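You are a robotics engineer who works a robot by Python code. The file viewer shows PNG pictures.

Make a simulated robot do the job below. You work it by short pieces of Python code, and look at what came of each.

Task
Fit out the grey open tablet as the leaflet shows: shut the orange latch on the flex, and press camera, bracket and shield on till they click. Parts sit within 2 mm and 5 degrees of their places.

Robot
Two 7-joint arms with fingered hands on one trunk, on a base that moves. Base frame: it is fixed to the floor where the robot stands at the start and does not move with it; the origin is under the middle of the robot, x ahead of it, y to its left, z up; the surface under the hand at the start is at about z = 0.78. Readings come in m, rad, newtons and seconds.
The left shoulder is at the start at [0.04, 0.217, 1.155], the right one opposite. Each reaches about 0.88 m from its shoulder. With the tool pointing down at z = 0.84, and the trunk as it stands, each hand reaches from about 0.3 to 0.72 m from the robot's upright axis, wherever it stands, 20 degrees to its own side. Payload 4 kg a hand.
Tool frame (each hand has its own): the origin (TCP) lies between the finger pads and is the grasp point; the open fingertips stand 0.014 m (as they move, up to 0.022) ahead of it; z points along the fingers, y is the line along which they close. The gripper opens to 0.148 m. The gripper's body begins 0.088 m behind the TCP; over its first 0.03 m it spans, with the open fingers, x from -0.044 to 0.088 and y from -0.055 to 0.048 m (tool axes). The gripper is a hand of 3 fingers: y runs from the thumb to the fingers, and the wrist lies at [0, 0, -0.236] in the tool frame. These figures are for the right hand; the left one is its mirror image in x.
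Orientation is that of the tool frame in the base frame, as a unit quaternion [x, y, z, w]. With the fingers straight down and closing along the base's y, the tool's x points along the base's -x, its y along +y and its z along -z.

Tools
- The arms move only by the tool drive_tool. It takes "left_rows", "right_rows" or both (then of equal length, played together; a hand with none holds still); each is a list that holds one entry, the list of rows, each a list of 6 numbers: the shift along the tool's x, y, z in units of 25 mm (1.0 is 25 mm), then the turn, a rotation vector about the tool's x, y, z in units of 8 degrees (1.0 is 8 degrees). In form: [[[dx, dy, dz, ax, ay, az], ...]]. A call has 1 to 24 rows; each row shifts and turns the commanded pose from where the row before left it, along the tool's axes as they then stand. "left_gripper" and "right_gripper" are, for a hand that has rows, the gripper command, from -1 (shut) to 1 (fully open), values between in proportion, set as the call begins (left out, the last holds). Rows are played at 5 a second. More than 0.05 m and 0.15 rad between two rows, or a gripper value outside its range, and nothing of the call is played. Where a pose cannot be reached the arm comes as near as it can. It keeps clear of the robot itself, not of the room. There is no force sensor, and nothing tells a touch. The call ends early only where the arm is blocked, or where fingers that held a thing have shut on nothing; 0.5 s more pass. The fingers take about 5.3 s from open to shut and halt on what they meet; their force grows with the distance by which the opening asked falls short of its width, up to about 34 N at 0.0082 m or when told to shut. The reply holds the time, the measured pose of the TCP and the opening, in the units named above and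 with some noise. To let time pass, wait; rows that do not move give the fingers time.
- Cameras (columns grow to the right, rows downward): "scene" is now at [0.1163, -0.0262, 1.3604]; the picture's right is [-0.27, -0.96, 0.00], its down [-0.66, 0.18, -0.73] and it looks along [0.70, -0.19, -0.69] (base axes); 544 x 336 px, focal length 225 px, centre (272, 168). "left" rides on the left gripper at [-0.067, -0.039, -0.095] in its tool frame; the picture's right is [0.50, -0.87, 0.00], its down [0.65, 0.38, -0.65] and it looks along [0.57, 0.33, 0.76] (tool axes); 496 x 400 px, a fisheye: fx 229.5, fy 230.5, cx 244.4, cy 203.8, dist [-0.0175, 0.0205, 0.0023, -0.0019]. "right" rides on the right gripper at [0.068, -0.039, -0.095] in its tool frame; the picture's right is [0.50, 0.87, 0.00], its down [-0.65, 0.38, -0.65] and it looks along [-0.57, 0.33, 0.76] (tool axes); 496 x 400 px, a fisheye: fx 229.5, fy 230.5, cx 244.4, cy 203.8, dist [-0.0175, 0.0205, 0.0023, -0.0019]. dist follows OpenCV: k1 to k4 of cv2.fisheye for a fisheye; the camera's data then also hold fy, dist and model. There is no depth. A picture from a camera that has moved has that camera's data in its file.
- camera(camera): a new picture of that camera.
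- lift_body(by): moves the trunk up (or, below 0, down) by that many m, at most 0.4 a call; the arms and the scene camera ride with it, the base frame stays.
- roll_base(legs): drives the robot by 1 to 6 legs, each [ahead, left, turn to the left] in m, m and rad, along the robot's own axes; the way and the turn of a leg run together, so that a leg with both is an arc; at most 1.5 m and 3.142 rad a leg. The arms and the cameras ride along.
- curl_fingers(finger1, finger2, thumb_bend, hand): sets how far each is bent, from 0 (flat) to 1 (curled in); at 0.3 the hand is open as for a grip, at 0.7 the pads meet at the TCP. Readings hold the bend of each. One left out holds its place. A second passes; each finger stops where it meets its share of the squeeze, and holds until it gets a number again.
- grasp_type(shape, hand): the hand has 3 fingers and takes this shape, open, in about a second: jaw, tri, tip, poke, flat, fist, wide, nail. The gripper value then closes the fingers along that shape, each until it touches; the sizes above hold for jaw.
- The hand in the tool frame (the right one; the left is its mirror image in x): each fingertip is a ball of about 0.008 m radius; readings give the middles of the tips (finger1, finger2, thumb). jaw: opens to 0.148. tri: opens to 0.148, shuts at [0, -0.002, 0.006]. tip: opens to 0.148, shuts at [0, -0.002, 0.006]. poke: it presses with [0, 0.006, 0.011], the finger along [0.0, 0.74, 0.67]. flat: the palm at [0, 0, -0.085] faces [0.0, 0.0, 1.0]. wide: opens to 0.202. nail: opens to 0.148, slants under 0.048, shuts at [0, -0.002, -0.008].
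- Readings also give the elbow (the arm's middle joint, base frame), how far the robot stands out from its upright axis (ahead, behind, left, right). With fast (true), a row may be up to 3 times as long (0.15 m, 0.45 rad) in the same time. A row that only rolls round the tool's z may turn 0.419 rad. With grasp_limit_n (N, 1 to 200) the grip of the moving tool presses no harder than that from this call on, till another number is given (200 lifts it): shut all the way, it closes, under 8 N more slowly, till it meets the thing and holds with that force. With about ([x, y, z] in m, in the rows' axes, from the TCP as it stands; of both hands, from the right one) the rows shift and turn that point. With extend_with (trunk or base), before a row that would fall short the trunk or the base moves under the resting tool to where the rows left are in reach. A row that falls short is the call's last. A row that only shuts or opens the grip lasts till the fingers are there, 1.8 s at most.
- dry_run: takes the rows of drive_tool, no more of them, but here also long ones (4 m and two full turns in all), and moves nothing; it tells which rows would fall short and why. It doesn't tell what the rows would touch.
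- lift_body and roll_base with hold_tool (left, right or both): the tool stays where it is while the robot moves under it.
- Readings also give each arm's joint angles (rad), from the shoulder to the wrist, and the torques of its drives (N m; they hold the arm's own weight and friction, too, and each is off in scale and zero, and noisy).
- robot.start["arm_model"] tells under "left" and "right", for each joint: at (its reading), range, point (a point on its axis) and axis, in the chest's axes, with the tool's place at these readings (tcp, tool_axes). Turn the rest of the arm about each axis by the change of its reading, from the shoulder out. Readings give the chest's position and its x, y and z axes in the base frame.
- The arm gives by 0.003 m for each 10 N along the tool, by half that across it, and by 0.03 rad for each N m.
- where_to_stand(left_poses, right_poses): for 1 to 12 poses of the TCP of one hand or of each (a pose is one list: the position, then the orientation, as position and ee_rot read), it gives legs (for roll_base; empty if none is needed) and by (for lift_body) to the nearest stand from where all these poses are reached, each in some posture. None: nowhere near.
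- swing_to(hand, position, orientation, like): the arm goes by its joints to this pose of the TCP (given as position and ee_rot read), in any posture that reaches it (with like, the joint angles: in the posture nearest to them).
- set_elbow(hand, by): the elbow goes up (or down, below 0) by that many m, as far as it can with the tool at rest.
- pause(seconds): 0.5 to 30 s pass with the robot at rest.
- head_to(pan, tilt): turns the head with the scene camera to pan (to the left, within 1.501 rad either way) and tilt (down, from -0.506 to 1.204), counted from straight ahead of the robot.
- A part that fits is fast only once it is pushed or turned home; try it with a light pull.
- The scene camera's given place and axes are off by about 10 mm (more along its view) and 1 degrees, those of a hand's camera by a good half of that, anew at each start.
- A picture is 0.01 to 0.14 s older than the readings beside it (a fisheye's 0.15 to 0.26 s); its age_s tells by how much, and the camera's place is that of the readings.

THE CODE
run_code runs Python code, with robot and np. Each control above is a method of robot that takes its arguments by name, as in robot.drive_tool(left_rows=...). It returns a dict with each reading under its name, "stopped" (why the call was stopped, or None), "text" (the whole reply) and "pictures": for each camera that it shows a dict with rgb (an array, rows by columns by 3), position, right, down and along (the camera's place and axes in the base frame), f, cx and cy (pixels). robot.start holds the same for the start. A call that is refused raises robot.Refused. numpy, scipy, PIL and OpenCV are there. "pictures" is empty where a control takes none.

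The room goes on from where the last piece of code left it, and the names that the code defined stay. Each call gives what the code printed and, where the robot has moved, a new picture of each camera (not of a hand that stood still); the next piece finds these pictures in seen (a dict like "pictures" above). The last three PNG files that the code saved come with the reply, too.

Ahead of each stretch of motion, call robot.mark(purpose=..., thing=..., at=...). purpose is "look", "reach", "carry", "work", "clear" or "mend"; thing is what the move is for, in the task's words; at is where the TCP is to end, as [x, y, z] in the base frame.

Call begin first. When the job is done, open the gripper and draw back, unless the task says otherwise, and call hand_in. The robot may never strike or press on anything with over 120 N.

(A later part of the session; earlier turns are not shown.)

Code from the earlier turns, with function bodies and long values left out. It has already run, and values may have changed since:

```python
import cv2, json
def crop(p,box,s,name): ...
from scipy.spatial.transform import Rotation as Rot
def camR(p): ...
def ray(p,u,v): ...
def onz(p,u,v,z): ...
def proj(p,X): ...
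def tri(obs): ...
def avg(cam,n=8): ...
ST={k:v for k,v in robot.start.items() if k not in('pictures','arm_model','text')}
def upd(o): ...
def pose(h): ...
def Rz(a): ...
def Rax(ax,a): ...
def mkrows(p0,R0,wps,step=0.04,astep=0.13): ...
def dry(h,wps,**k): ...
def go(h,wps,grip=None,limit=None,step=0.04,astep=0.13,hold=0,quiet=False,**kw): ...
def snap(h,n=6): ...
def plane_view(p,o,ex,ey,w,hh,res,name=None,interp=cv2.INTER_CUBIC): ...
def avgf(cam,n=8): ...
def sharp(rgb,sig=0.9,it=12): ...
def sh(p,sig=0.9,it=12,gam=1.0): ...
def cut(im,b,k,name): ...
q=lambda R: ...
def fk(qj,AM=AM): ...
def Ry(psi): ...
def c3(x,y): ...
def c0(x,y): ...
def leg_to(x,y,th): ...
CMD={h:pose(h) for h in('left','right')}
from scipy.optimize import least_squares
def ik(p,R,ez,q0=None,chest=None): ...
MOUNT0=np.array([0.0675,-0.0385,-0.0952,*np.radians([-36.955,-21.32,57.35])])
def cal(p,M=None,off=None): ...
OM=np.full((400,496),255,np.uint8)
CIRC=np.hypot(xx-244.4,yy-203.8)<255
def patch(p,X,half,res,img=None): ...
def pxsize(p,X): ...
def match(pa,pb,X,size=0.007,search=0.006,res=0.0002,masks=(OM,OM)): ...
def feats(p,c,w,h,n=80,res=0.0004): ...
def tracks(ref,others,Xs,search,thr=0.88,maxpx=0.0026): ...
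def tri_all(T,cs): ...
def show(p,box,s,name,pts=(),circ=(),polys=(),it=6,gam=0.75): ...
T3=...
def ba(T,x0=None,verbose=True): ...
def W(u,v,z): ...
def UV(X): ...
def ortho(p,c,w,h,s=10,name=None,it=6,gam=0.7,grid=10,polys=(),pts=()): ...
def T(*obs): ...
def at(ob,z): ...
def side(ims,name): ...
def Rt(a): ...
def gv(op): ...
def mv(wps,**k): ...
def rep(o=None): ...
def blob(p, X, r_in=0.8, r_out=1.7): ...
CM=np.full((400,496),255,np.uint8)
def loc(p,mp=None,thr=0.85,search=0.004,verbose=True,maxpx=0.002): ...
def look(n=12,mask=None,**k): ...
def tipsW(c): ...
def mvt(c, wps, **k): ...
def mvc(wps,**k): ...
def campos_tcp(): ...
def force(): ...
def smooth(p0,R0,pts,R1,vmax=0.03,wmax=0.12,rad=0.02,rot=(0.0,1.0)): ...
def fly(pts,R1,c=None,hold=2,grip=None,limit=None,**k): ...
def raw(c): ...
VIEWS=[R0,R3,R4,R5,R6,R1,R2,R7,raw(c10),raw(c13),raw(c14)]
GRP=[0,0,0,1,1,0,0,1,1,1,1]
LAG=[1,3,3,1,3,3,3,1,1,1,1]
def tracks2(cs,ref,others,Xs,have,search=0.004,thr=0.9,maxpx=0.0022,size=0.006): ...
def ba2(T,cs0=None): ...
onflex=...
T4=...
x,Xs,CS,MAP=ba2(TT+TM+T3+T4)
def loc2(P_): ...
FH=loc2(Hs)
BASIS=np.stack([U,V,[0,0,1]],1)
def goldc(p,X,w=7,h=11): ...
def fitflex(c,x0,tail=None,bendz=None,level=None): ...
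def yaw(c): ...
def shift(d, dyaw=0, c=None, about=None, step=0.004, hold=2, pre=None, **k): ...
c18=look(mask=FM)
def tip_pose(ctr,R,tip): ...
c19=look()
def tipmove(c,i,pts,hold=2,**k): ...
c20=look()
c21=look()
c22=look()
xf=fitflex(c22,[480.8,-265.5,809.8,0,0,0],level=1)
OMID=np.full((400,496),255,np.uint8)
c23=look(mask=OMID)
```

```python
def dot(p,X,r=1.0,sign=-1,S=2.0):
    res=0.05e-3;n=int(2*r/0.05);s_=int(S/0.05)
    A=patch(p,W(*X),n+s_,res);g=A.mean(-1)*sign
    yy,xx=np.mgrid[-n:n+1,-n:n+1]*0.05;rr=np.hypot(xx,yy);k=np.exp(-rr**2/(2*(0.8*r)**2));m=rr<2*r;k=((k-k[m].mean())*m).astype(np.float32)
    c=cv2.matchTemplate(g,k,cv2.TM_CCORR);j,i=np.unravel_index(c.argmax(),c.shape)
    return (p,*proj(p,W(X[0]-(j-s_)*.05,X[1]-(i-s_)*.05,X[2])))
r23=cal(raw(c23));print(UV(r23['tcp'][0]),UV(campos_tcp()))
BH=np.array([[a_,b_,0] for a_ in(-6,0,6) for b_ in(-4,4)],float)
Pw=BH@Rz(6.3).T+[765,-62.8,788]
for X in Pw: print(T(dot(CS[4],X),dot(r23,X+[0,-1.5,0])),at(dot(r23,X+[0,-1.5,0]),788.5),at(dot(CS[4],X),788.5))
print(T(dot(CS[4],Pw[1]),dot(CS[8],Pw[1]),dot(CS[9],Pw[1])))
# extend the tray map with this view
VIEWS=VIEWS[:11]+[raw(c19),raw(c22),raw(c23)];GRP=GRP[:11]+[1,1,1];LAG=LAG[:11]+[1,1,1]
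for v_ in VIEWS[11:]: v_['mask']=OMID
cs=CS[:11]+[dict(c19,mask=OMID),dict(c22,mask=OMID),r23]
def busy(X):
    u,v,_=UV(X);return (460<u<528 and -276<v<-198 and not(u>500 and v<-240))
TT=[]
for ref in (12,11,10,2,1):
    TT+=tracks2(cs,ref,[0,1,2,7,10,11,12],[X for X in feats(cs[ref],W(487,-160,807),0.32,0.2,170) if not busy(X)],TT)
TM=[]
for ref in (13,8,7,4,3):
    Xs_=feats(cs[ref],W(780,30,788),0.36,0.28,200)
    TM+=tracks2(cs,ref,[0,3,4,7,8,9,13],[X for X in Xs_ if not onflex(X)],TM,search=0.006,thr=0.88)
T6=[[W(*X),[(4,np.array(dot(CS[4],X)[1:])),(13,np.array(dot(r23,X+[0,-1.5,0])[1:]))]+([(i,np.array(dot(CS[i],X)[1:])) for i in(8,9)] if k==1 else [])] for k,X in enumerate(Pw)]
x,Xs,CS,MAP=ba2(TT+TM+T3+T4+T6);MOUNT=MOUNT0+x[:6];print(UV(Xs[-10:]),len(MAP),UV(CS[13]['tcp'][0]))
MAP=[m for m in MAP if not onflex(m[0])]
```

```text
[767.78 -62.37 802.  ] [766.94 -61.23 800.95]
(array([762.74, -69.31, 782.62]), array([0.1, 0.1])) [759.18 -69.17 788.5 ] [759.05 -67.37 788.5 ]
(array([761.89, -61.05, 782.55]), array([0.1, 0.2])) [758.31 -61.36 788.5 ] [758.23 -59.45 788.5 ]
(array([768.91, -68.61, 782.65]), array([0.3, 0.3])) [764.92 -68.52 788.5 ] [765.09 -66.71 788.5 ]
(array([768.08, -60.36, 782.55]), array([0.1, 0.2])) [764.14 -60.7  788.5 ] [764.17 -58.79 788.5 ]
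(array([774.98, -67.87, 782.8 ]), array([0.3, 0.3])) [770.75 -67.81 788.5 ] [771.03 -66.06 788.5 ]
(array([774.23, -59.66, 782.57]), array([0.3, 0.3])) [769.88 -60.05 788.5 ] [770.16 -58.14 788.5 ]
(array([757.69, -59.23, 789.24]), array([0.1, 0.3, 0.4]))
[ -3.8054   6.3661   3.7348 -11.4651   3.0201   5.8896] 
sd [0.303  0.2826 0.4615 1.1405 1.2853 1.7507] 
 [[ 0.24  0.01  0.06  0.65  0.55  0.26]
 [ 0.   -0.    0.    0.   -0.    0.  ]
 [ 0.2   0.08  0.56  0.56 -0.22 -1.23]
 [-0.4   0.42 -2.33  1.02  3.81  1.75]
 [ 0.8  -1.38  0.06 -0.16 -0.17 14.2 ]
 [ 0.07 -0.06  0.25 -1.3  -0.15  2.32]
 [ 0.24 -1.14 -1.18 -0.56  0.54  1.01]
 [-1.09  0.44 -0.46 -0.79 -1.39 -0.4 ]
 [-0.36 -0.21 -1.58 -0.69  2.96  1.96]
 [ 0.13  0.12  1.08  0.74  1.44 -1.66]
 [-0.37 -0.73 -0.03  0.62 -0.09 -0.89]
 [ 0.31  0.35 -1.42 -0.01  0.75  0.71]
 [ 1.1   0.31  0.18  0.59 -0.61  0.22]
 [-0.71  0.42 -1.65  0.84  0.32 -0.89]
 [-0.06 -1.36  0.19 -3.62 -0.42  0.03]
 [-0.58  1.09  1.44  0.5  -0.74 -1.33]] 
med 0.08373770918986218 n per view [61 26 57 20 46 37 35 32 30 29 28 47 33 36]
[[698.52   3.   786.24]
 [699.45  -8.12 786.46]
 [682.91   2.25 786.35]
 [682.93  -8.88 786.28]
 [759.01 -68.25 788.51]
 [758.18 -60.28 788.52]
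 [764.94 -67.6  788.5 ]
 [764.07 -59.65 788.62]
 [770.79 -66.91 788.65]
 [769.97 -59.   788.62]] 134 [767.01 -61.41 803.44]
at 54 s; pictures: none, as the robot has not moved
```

```python
c23=CS[13]
o=fly([(766.1,-63.4,796),(766.1,-63.4,786.1)],Rt(-23.7),c=c23,vmax=0.007,rad=0.004,grip=gv(0.027))
c24=look(mask=OMID);print(c24['tips'])
def fitdots(c,L,x0,level=1.0,zprior=None,name='part',**k):
    def P_(x,L): return (Rot.from_rotvec(np.r_[x[3:5],0],degrees=True).as_matrix()@Rz(x[5])@np.atleast_2d(L).T).T+x[:3]
    x=np.array(x0,float)
    ob=np.array([dot(c,X,**k)[1:] for X in P_(x,L)])
    def f(x):
        r=list(((proj(c,P_(x,L)@BASIS.T*1e-3)-ob)/0.08).ravel())+list(x[3:5]/level)
        if zprior: r+=[(x[2]-zprior[0])/zprior[1]]
        return r
    r=least_squares(f,x);print(name,np.round(r.x,2),'sd',np.round(np.sqrt(np.diag(np.linalg.inv(r.jac.T@r.jac))),2),'rms',np.round(np.std(r.fun[:ob.size]),2));return r.x
xb=fitdots(c24,BH,[764.5,-63.6,788.6,0,0,6.3],level=0.3)
show(c24,(170,120,310,260),8,'a.png',circ=[(t,0.008) for t in tipsW(c24)],pts=[c24['tcp'][0]]);
```

```text
t 55.4 uvz [765.95 -63.43 785.4 ] err [-0.15 -0.03 -0.7 ] deg [0.01 0.11 0.17] open 0.0258 q [1.185, 1.077, -1.384, 1.196, -2.168, 1.623, 2.129] tau [12.69, 4.99, 6.8, 1.45, 0.0, 0.02, -0.04]
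loc n 10 med 0.2 corr [ 1.07  0.31 -0.18] [-0.35 -0.4  -0.35] sd [0.05 0.05 0.14] TCP [767.02 -63.12 785.22] yaw -23.55 zaxis [-1.58 -0.12]
[[ 0.0181  0.0109 -0.0082]
 [-0.0181  0.0093 -0.008 ]
 [ 0.0003 -0.0222 -0.0078]]
part [764.51 -63.61 788.54   0.08   0.17   5.92] sd [0.22 0.02 0.29 0.25 0.24 0.17] rms 0.77
at 55 s; pictures: scene, right, a.png
```

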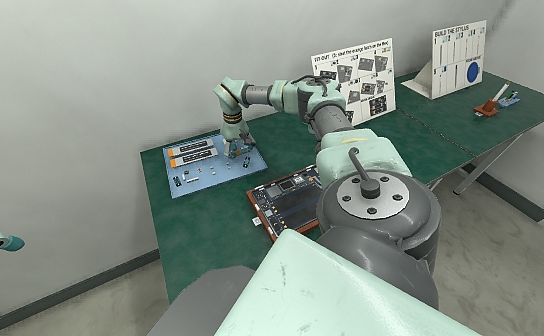

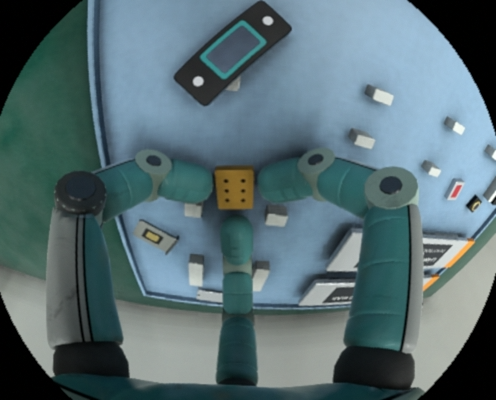

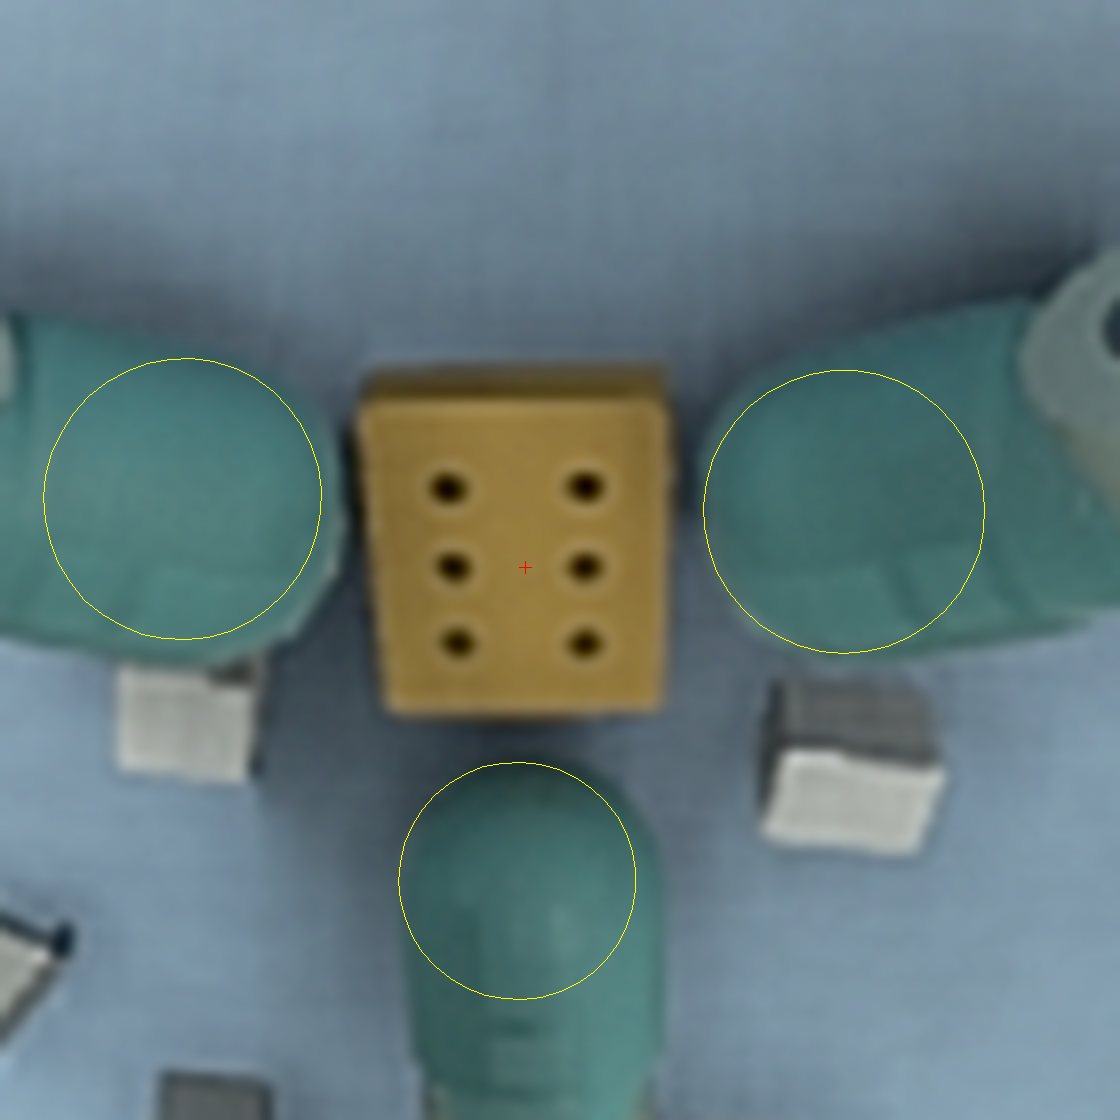

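```python
o=shift((-1.2,-0.35,0.7),c=c24,hold=0)
o=mvc([],grip=-1,limit=5,hold=2)
MAP=[m for m in MAP if np.linalg.norm(UV(m[0])[:2]-[764.5,-63.6])>20]
c25=look(mask=OMID);print(c25['tips'],np.linalg.norm(c25['tips'][:,:2],axis=1))
xb=fitdots(c25,BH,[764.5,-63.6,788.6,0,0,6.3],level=3)
show(c25,(170,120,310,260),8,'a.png',circ=[(t,0.008) for t in tipsW(c25)],pts=[c25['tcp'][0]]);
```

```text
t 56.4 uvz [764.45 -64.12 785.8 ] err [-1.37 -0.65 -0.12] deg [0.02 0.02 0.02] open 0.0258 q [1.183, 1.082, -1.384, 1.206, -2.169, 1.623, 2.136] tau [12.9, 5.68, 6.95, 1.88, 0.03, 0.11, -0.02]
t 57.7 uvz [763.76 -64.25 785.8 ] err [-2.06 -0.78 -0.12] deg [0.02 0.02 0.02] open 0.0145 q [1.185, 1.082, -1.384, 1.206, -2.169, 1.623, 2.135] tau [12.74, 4.95, 6.16, 1.66, 0.14, 0.13, -0.09]
loc n 11 med 0.13 corr [ 1.7   0.64 -0.35] [-0.3  -0.53 -0.33] sd [0.05 0.04 0.15] TCP [765.45 -63.61 785.45] yaw -23.55 zaxis [-1.46 -0.07]
[[ 0.0118  0.0071 -0.0093]
 [-0.0129  0.0064 -0.0095]
 [ 0.0001 -0.0154 -0.009 ]] [0.0138 0.0144 0.0154]
part [762.48 -64.37 788.62   0.29   0.02   6.53] sd [0.27 0.02 0.35 0.44 0.42 0.19] rms 0.77
at 58 s; pictures: scene, right, a.png
```

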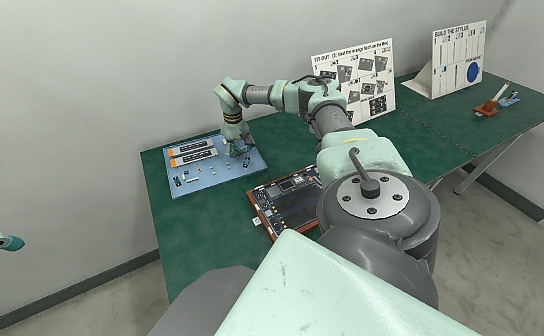

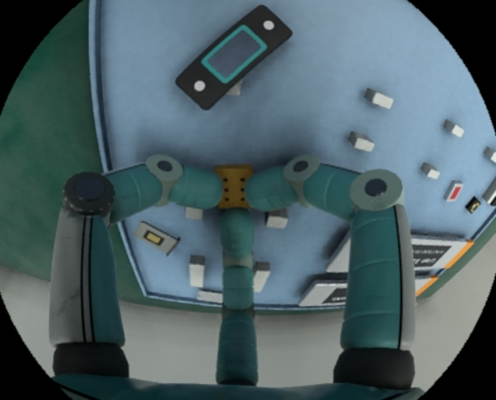

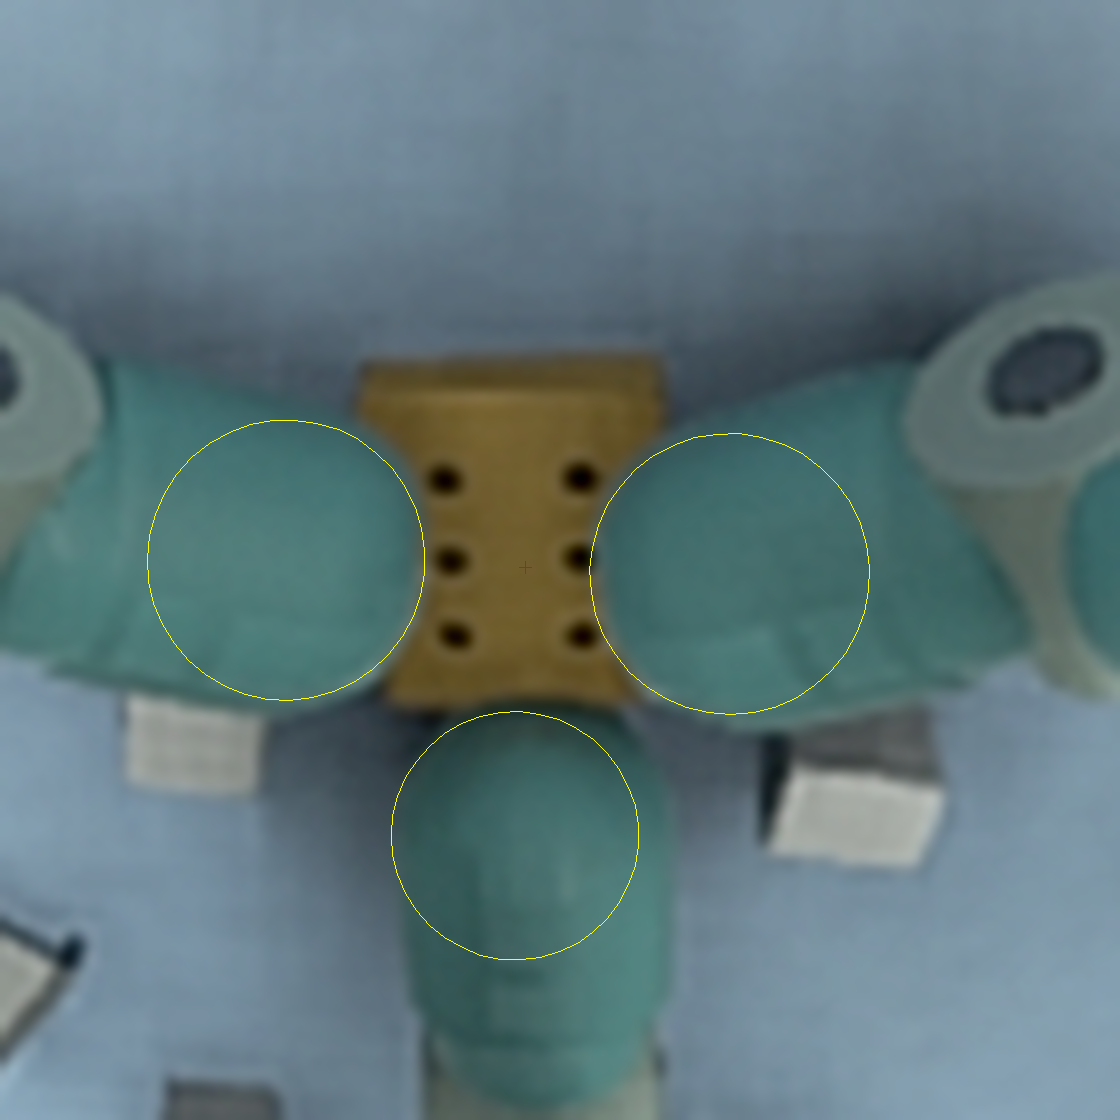

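```python
robot.mark(purpose='carry',thing='bracket',at=W(521,-211.3,810).tolist())
o=shift((0,0,14),c=c25,step=0.005)
c26=look(mask=OMID);print(c26['tips'],np.linalg.norm(c26['tips'][:,:2],axis=1))
xb=fitdots(c26,BH,np.r_[xb[:3]+UV(c26['tcp'][0]-c25['tcp'][0]),0,0,6.3],level=3,S=1.2)
show(c26,(170,120,310,260),8,'a.png',circ=[(t,0.008) for t in tipsW(c26)],pts=[c26['tcp'][0]]);
```

```text
t 58.8 uvz [765.   -63.81 798.3 ] err [-0.45 -0.21 -1.15] deg [0.02 0.03 0.02] open 0.014 q [1.213, 1.093, -1.388, 1.223, -2.178, 1.656, 2.128] tau [13.36, 4.51, 6.93, 1.33, 0.01, 0.21, -0.07]
loc n 18 med 0.14 corr [ 0.56  0.07 -0.87] [-0.65 -0.72 -0.15] sd [0.06 0.05 0.13] TCP [765.56 -63.74 797.43] yaw -23.54 zaxis [-1.27 -0.43]
[[ 0.0126  0.0074 -0.008 ]
 [-0.0116  0.0067 -0.0078]
 [ 0.0001 -0.0154 -0.009 ]] [0.0146 0.0134 0.0154]
part [762.86 -64.59 799.73   0.07   0.83   6.37] sd [0.27 0.02 0.35 0.43 0.41 0.19] rms 0.93
at 59 s; pictures: scene, right, a.png
```

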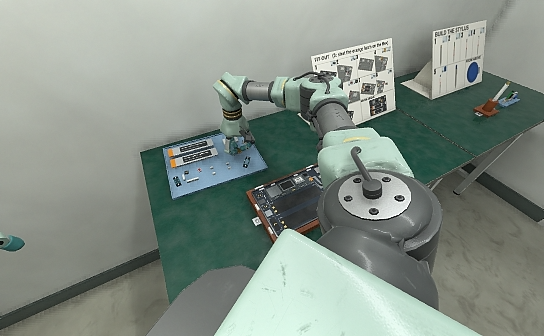

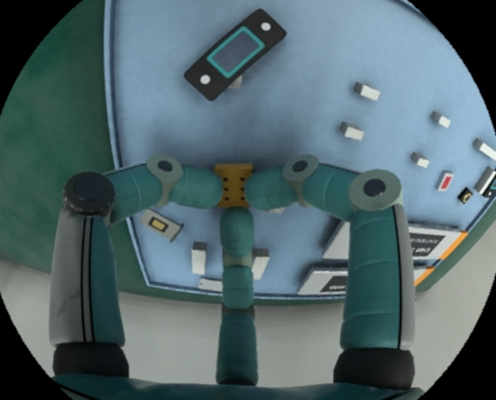

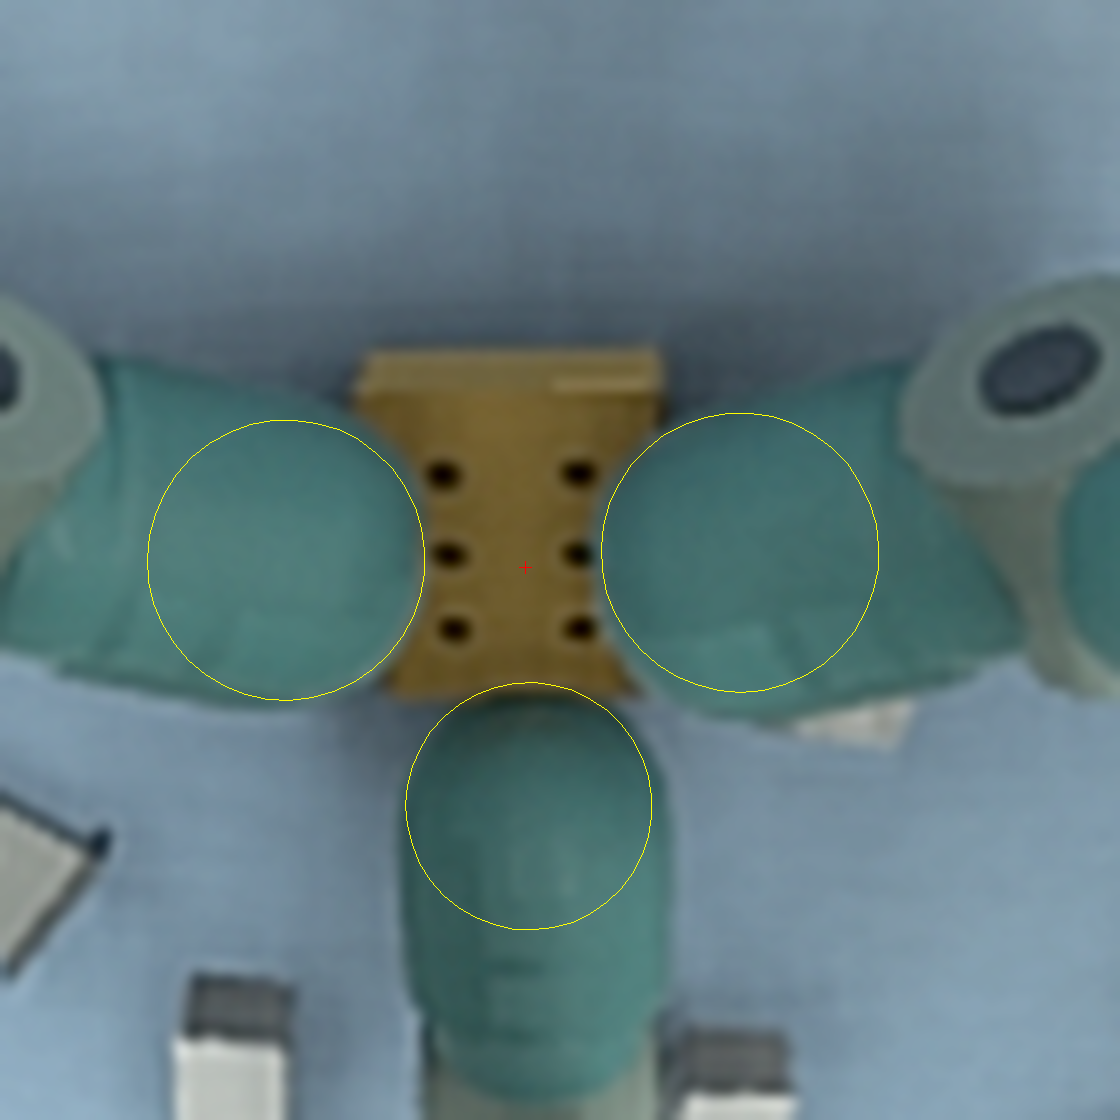

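```python
def inhand(c,x):
    p,R=c['tcp'];Rp=BASIS@Rot.from_rotvec(np.r_[x[3:5],0],degrees=True).as_matrix()@Rz(x[5])
    return R.T@(W(*x[:3])-p),R.T@Rp
def predict(c,g):
    p,R=c['tcp'];Rp=BASIS.T@R@g[1];a=np.degrees(np.arctan2(Rp[1,0],Rp[0,0]))
    return np.r_[UV(p+R@g[0]),Rot.from_matrix(Rp@Rz(-a)).as_rotvec(degrees=True)[:2],a]
def tcp_for(g,X,R): return tuple(UV(W(*X)-R@g[0]))
G=inhand(c26,xb)
Rn=Rt(-30.2);pt=tcp_for(G,(518.2,-211.4,820),Rn);print(pt)
o=fly([(765,-64,830),(pt[0],pt[1],832),pt],Rn,c=c26,vmax=0.028,rot=(0.1,0.9))
BM=CM.copy();cv2.fillPoly(BM,[np.array([(205,155),(262,155),(262,215),(205,215)],np.int32)],0)
c27=look(mask=BM)
xb=fitdots(c27,BH,predict(c27,G),level=3,S=1.2)
side([ortho(c,(518,-211.5,809.8),36,44,14,gam=0.6,grid=5) for c in (CS[2],CS[11],c27)],'a.png')
```

```text
(np.float64(520.99), np.float64(-210.87), np.float64(817.71))
t 62.9 uvz [ 519.6  -211.04  818.2 ] err [-1.39 -0.17  0.49] deg [-0.04 -0.23 -0.36] open 0.014 q [1.068, 1.864, -1.583, 2.142, -2.086, 1.267, 2.59] tau [0.49, 7.21, 6.16, 1.25, 0.02, 0.01, -0.05]
loc n 10 med 0.83 corr [-0.45  0.7   0.99] [-1.82  1.34 -1.78] sd [0.08 0.1  0.11] TCP [ 519.15 -210.34  819.19] yaw -30.66 zaxis [ 2.6  -2.51]
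part [ 516.46 -210.9   821.27   -0.26    0.41   -0.99] sd [0.27 0.03 0.35 0.44 0.41 0.19] rms 0.48
at 63 s; pictures: scene, right, a.png
```

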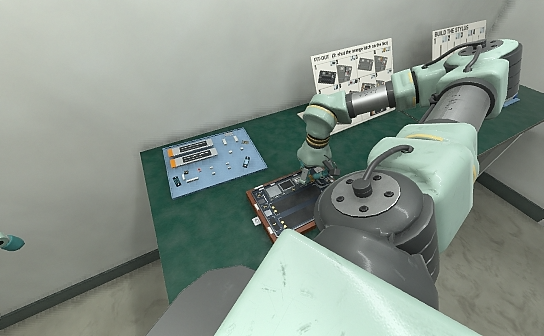

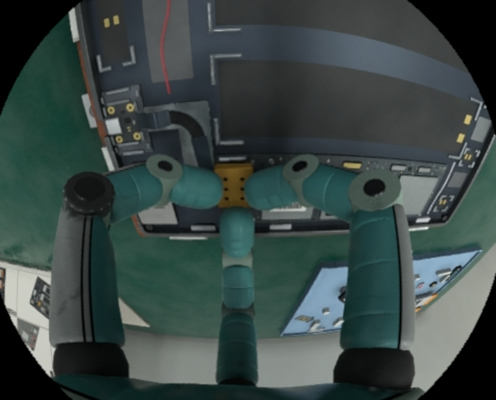

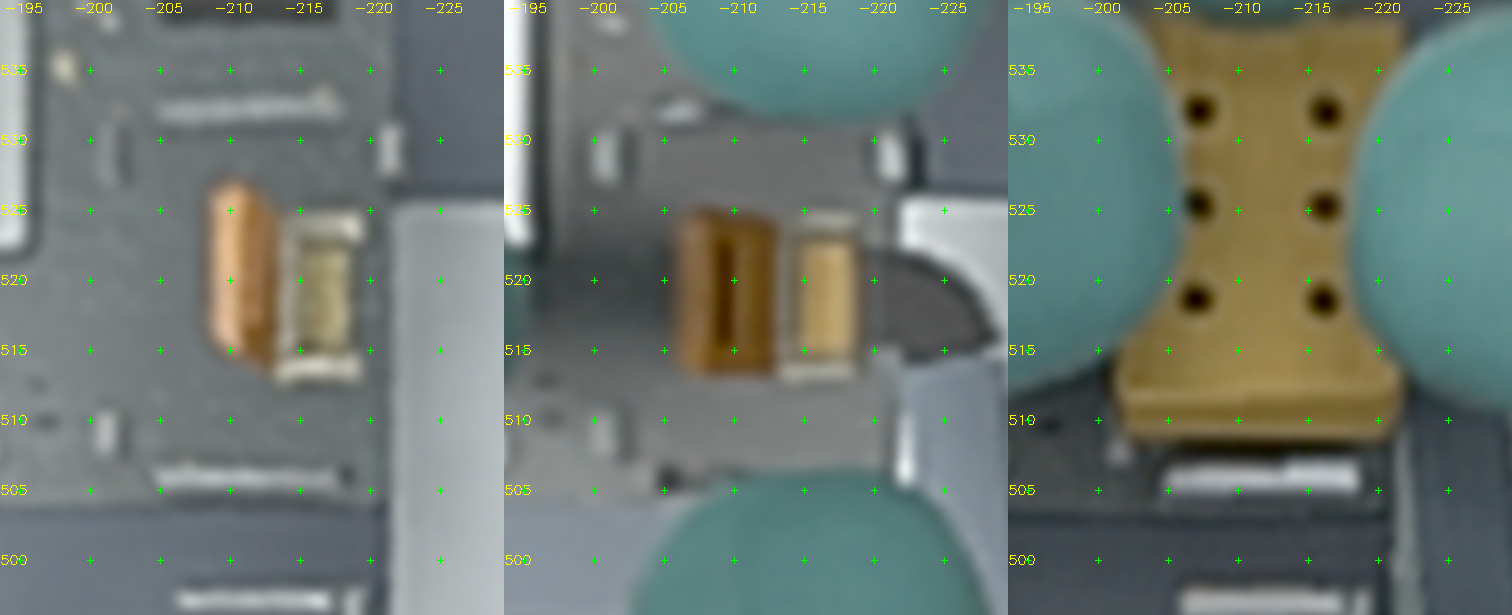

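```python
def addview(c,mask=None,g=1):
    global cs
    v_=raw(c)
    if mask is not None: v_['mask']=mask
    VIEWS.append(v_);GRP.append(g);LAG.append(1);cs=CS+[dict(c,mask=v_['mask'])];return len(VIEWS)-1
def extend(TT,cs,i,thr=0.88,search=0.004,skip=None):
    n=0
    for t in TT:
        X=t[0];ref=t[1][0][0]
        if skip and skip(X): continue
        uv=proj(cs[i],X)
        if not(0<uv[0]<495 and 0<uv[1]<399) or pxsize(cs[i],X)>0.0022: continue
        Xr=onz(cs[ref],*t[1][0][1],X[2])
        m=match(cs[ref],cs[i],Xr,size=0.006,search=search,masks=(cs[ref].get('mask',OM),cs[i].get('mask',OM)))
        if m and m[1]>thr: t[1].append((i,m[0]));n+=1
    return n
def rerun():
    global x,Xs,CS,MAP,MOUNT
    AT=TT+TM+T3+T4+T6+TX
    x,Xs,CS,MAP=ba2(AT);MOUNT=MOUNT0+x[:6]
    for t,X in zip(AT,Xs):
        if np.linalg.norm(X-t[0])<0.01: t[0]=X
    MAP=[m for m in MAP if not gone(m[0])]
GONE=[(672,736,-16,58),(745,785,-80,-46),(498,538,-228,-195)]
def gone(X):
    u,v,_=UV(X);return any(a<u<b and c_<v<d for a,b,c_,d in GONE)
i=addview(c27);print(extend(TT,cs,i,skip=gone))
TT+=tracks2(cs,i,[0,1,2,7,10,11,12],[X for X in feats(cs[i],W(487,-160,807),0.32,0.2,200) if not busy(X)],TT)
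FHW=np.array([[489.5,-259.9,809.9],[490,-271,809.9],[473.9,-260,809.9],[473.5,-271.1,809.9]])
TX=[[W(*X),[(k,np.array(blob(cs[k],X)[1:])) for k in (12,11,i)]] for X in FHW]
rerun();print(UV(Xs[-4:]));c27=CS[i];print(UV(c27['tcp'][0]),yaw(c27))
xb=fitdots(c27,BH,predict(c27,G),level=3,S=1.2)
side([ortho(c,(515,-211.5,809.8),36,50,14,gam=0.6,grid=5) for c in (CS[2],CS[11],c27)],'a.png')
ortho(c27,(478,-190,807),200,130,7,'b.png',gam=0.6);
```

```text
13
[ -3.5429   6.3455   3.6097 -11.0327   1.8208   4.3107] 
sd [0.272  0.2545 0.4477 0.9741 1.0719 1.6288] 
 [[ 0.35 -0.08 -0.07  1.04  0.46  0.8 ]
 [ 0.   -0.    0.   -0.    0.   -0.  ]
 [ 0.17  0.04  0.27  0.99  0.24 -1.19]
 [-0.54  0.61 -2.31  1.81  2.39  2.17]
 [ 0.75 -1.53  0.17  1.76 -1.29 14.36]
 [ 0.02 -0.02  0.07 -1.1  -0.12  2.03]
 [ 0.32 -1.18 -1.23 -0.2   1.06  1.22]
 [-0.63  0.51 -0.04 -0.31 -1.63 -1.03]
 [ 0.07 -0.25 -1.13 -0.25  2.23  1.33]
 [ 0.06  0.12  0.85  0.29  0.8  -1.57]
 [-0.31 -0.77 -0.18  0.41  0.07 -0.63]
 [ 0.35  0.29 -1.54 -0.12  1.09  1.04]
 [ 1.21  0.22  0.02  1.2  -0.72  0.88]
 [-0.69  0.3  -1.82  2.08  0.2  -0.45]
 [-0.01 -1.42  0.03 -4.76 -0.91  0.18]
 [-0.36  0.87  1.56  1.27 -1.09 -1.49]
 [-0.44  0.57  1.25 -0.87  0.74 -1.28]] 
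med 0.08775004353435076 n per view [66 27 61 20 46 37 35 32 30 29 28 52 38 36 24]
[[ 489.52 -260.09  810.02]
 [ 490.01 -271.21  809.98]
 [ 473.86 -260.1   809.98]
 [ 473.44 -271.25  810.07]]
[ 519.06 -210.56  819.45] -30.633982321653594
part [ 516.16 -211.07  821.68   -0.51    0.35   -0.96] sd [0.27 0.03 0.35 0.44 0.42 0.19] rms 0.65
at 63 s; pictures: a.png, b.png
```

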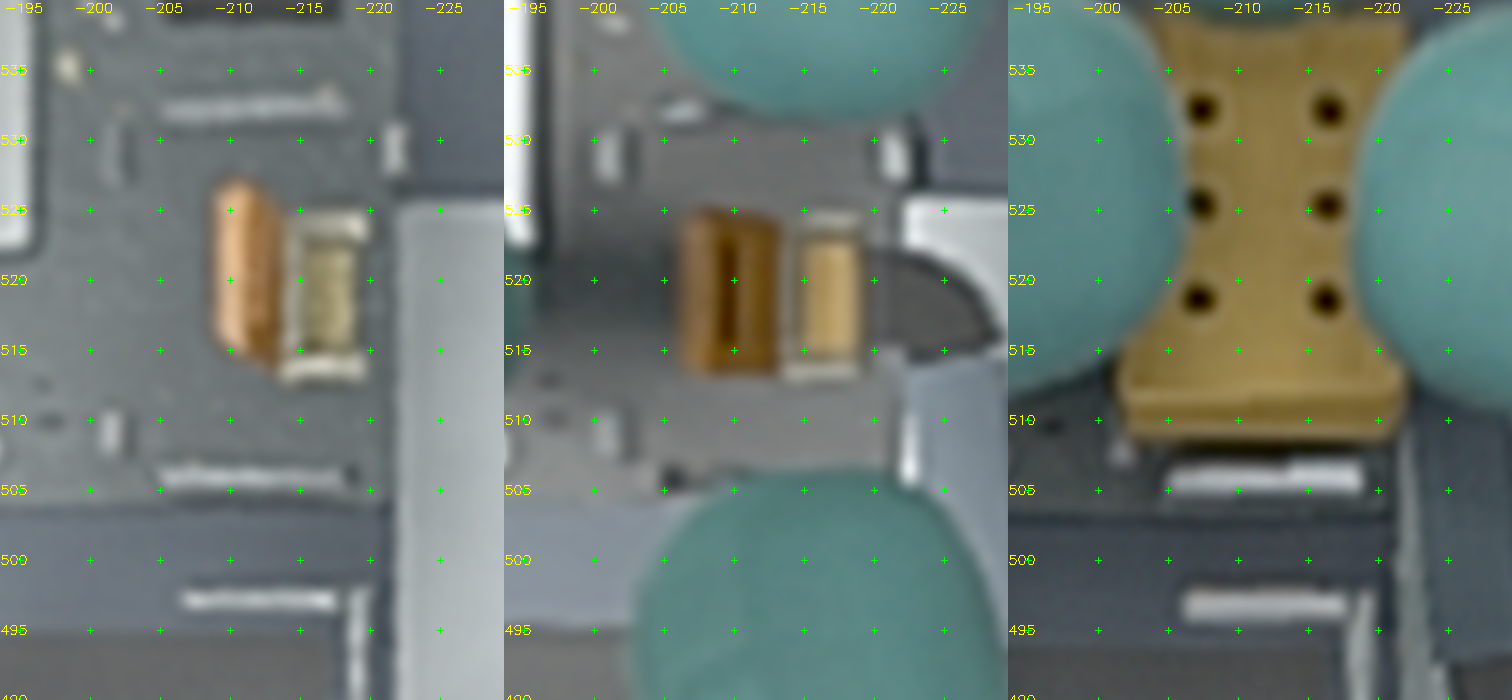

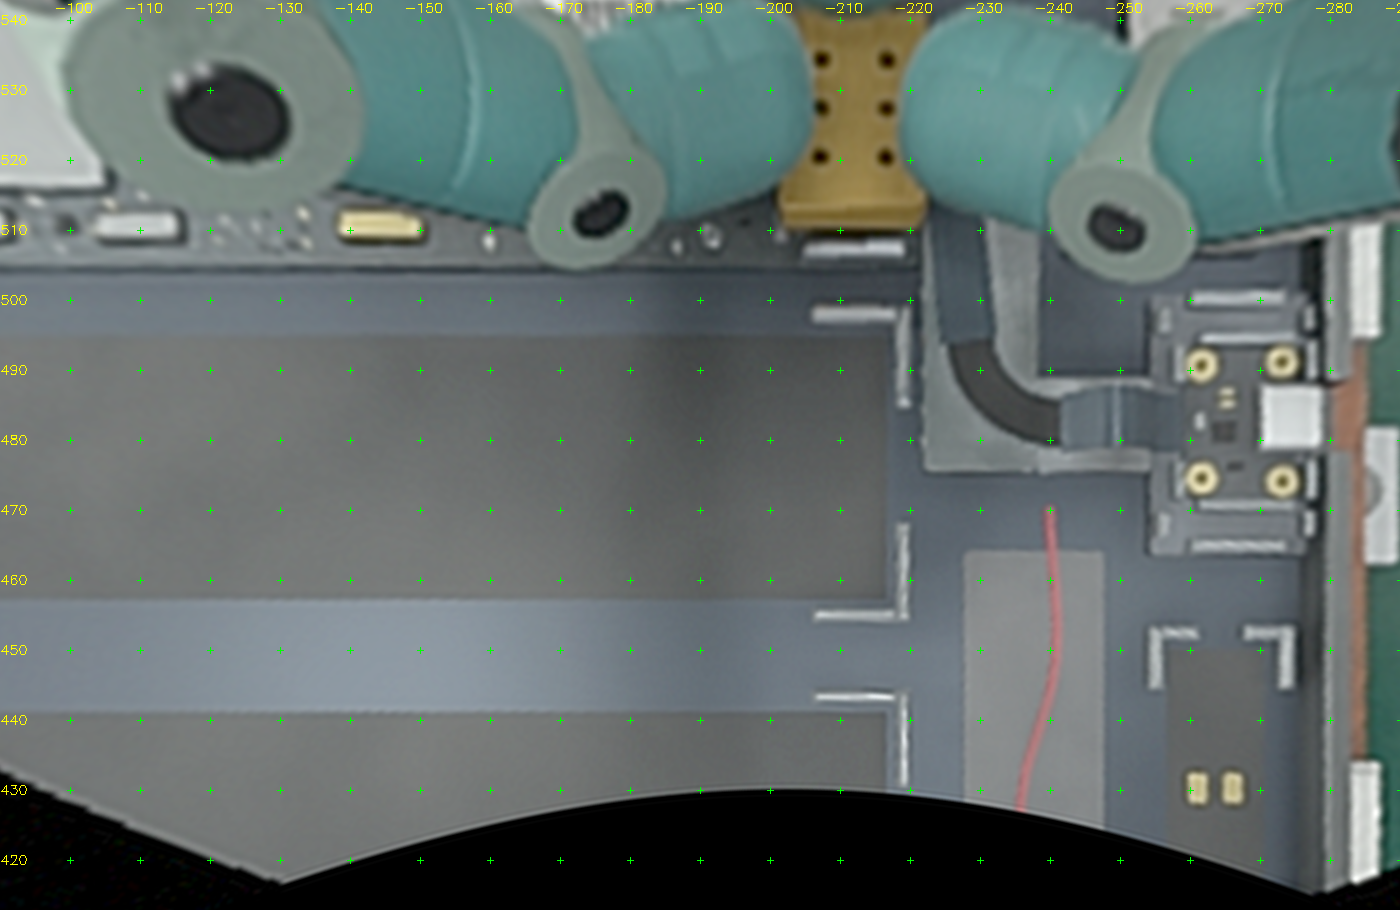

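```python
G=inhand(c27,xb)
def toward(c,xp,tg,tyaw,**k): return shift(np.array(tg)-xp[:3],tyaw-xp[5],c=c,about=xp[:3],**k)
o=toward(c27,xb,(519.05,-211.65,815.0),0.05,step=0.0025)
c28=look(mask=BM)
xb=fitdots(c28,BH,predict(c28,G),level=3,S=1.2);print(predict(c28,G))
def rect(x,a,b,dz=0): return [np.array(x[:3])+Rz(x[5])@[i*a/2,j*b/2,dz] for i,j in((1,1),(1,-1),(-1,-1),(-1,1))]
side([ortho(c28,(515,-211.5,809.8),36,50,18,gam=0.6,grid=5,polys=[rect(xb,24,18),rect(xb,24,18,-3.7)])],'a.png')
```

```text
t 64.0 uvz [ 523.31 -210.24  812.3 ] err [ 1.37  0.85 -0.46] deg [ 0.09  0.19 -0.07] open 0.0139 q [1.063, 1.848, -1.593, 2.124, -2.086, 1.25, 2.58] tau [0.64, 7.11, 5.79, 1.05, 0.12, 0.04, -0.11]
loc n 15 med 0.19 corr [-1.24 -0.49  0.1 ] [-2.12  0.05 -1.65] sd [0.04 0.05 0.08] TCP [ 522.07 -210.73  812.4 ] yaw -29.78 zaxis [-0.05 -2.12]
part [ 518.77 -211.37  815.18   -0.29    1.25   -0.28] sd [0.27 0.02 0.35 0.43 0.4  0.18] rms 0.78
[ 519.19   -211.29    814.64     -0.5452    0.5428   -0.1144]
at 64 s; pictures: scene, right, a.png
```

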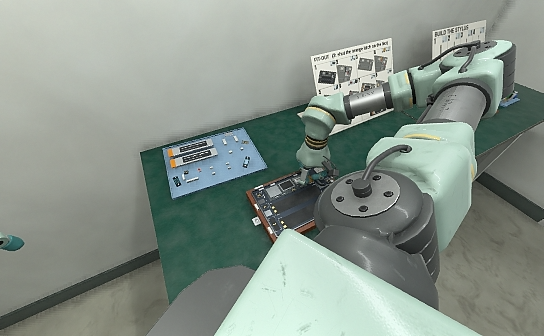

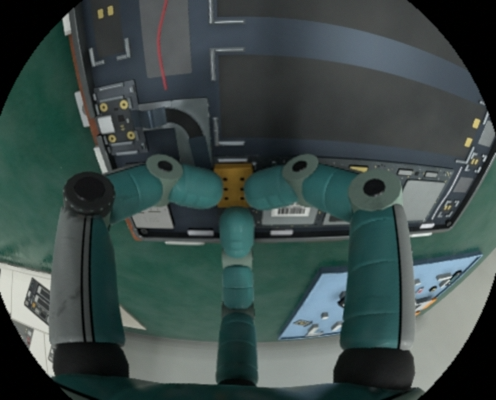

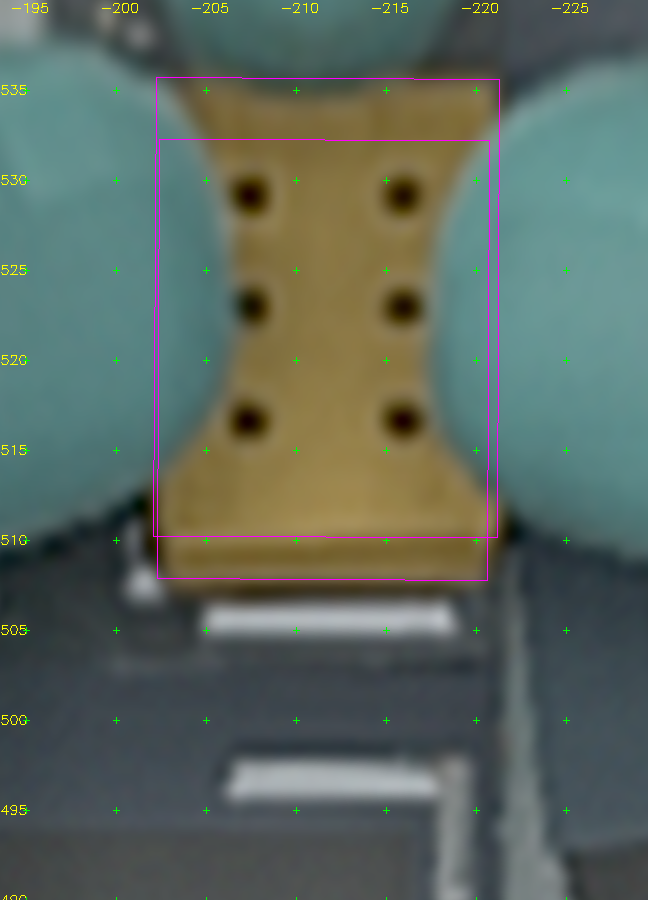

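```python
o=shift((0.1,-0.3,-3.6),0.2,c=c28,step=0.0012)
c29=look(mask=BM);print(c29['tips'])
xb=fitdots(c29,BH,predict(c29,G),level=3,S=1.2);print(predict(c29,G))
side([ortho(c29,(515,-211.5,809.8),36,50,18,gam=0.6,grid=5)],'a.png')
```

```text
t 65.3 uvz [ 522.98 -210.61  810.8 ] err [0.8  0.42 2.  ] deg [-0.07 -0.44  0.26] open 0.0141 q [1.059, 1.847, -1.599, 2.124, -2.096, 1.239, 2.583] tau [0.2, 6.52, 5.42, 1.04, -0.03, 0.03, -0.04]
loc n 13 med 0.18 corr [-0.48 -0.49 -0.99] [-2.97  0.47  0.71] sd [0.05 0.06 0.08] TCP [ 522.5  -211.1   809.81] yaw -29.29 zaxis [ 7.1  -6.23]
[[ 0.0118  0.0072 -0.0088]
 [-0.0116  0.0067 -0.0078]
 [ 0.0001 -0.0154 -0.009 ]]
part [ 519.04 -211.72  812.78   -0.52    0.58    0.34] sd [0.27 0.02 0.35 0.43 0.41 0.18] rms 0.96
[ 519.6    -211.67    812.04     -0.7854    0.1295    0.3827]
at 65 s; pictures: scene, a.png
```

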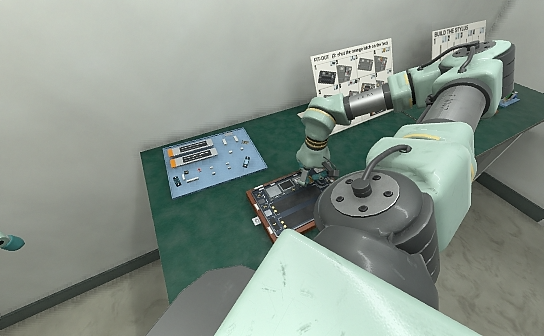

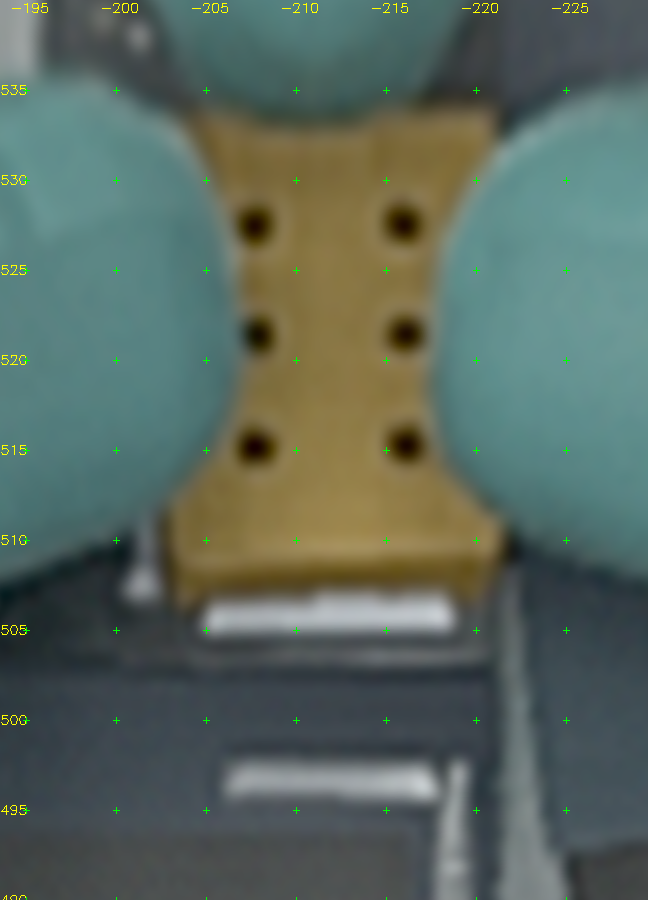

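```python
robot.mark(purpose='clear',thing='bracket',at=W(519,-211.6,817).tolist())
CMD['right']=(c29['tcp'][0].copy(),c29['tcp'][1].copy())
o=mvc([],grip=gv(0.026),hold=1)
o=mvc([(W(522.5,-211.1,817.5),Rt(-30),0.004)])
robot.mark(purpose='work',thing='bracket',at=W(518.5,-211.6,812).tolist())
o=mvc([(W(518.5,-211.6,817.5),Rt(-30),0.0015)],grip=-1,limit=200,hold=2)
c30=look(mask=BM);print(c30['tips']);TAU0=np.array(ST['right_joint torques'])
def Fz():
    J=force()[:,:4];return np.round(UV(np.linalg.lstsq(J.T,-(np.array(ST['right_joint torques'])-TAU0)[:4],rcond=None)[0])/1e3,1)
ortho(c30,(515,-211.5,809.8),36,36,18,'a.png',gam=0.6,grid=5);
```

```text
t 66.8 uvz [ 522.84 -212.06  808.5 ] err [ 0.34 -0.96 -1.31] deg [ 0.06 -0.01 -0.04] open 0.0271 q [1.059, 1.845, -1.602, 2.122, -2.098, 1.237, 2.585] tau [0.98, 7.09, 6.13, 1.75, 0.03, 0.01, -0.11]
t 67.7 uvz [ 521.24 -210.02  815.5 ] err [-1.26  1.08 -2.  ] deg [ 0.45 -0.08  0.31] open 0.0257 q [1.063, 1.855, -1.585, 2.122, -2.07, 1.251, 2.566] tau [1.63, 8.25, 6.68, 1.71, 0.17, 0.17, -0.09]
t 69.2 uvz [ 520.1  -211.56  814.8 ] err [ 1.6   0.04 -2.7 ] deg [ 0.34 -0.06  0.27] open 0.0 q [1.061, 1.864, -1.59, 2.135, -2.073, 1.244, 2.573] tau [0.63, 7.71, 6.28, 1.52, 0.08, 0.12, -0.05]
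loc n 16 med 0.21 corr [-1.39  0.57  0.1 ] [-0.93  0.48 -0.46] sd [0.04 0.05 0.07] TCP [ 518.71 -210.99  814.9 ] yaw -29.76 zaxis [0.52 4.99]
[[ 0.0065  0.0041 -0.0063]
 [-0.0063  0.0034 -0.0069]
 [-0.0002 -0.0082 -0.0068]]
at 69 s; pictures: scene, right, a.png
```

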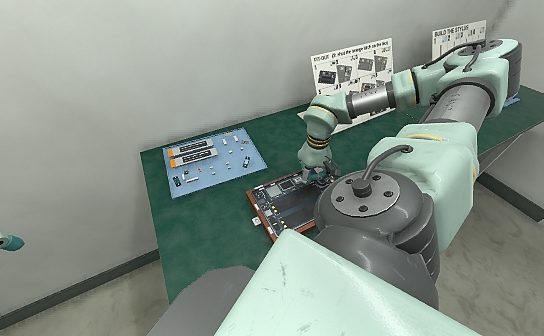

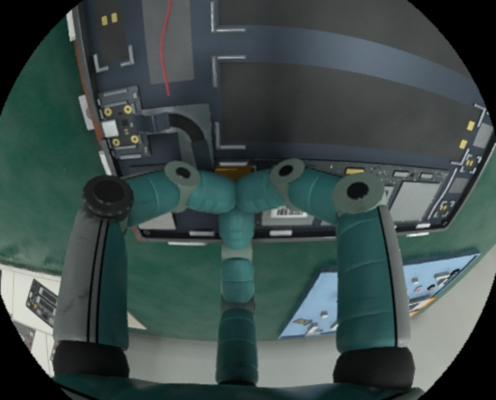

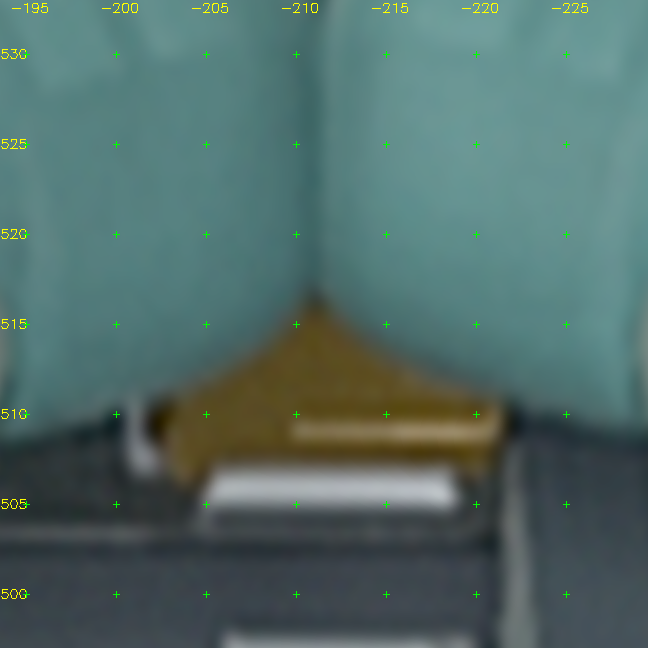

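```python
o=shift((0,-0.5,-7.5),c=c30,step=0.0015);print('F',Fz())
c31=look(mask=BM);print(c31['tips'])
side([ortho(c,(510,-211.5,809.8),30,22,24,gam=0.6,grid=5) for c in (c30,c31)],'a.png')
```

```text
t 71.2 uvz [ 518.93 -212.39  811.5 ] err [ 0.23 -0.9   4.1 ] deg [ 0.26 -0.18  0.07] open 0.0 q [1.058, 1.859, -1.602, 2.128, -2.075, 1.223, 2.58] tau [-0.5, 7.16, 4.53, 1.66, -0.01, 0.08, -0.01]
F [1.3 0.1 4.8]
loc n 13 med 0.17 corr [ 0.19  0.75 -0.64] [-2.58  0.05 -0.55] sd [0.04 0.05 0.08] TCP [ 519.12 -211.64  810.86] yaw -29.72 zaxis [3.58 6.94]
[[ 0.0055  0.0026 -0.0084]
 [-0.0051  0.0034 -0.0086]
 [ 0.     -0.0056 -0.0082]]
at 71 s; pictures: scene, right, a.png
```

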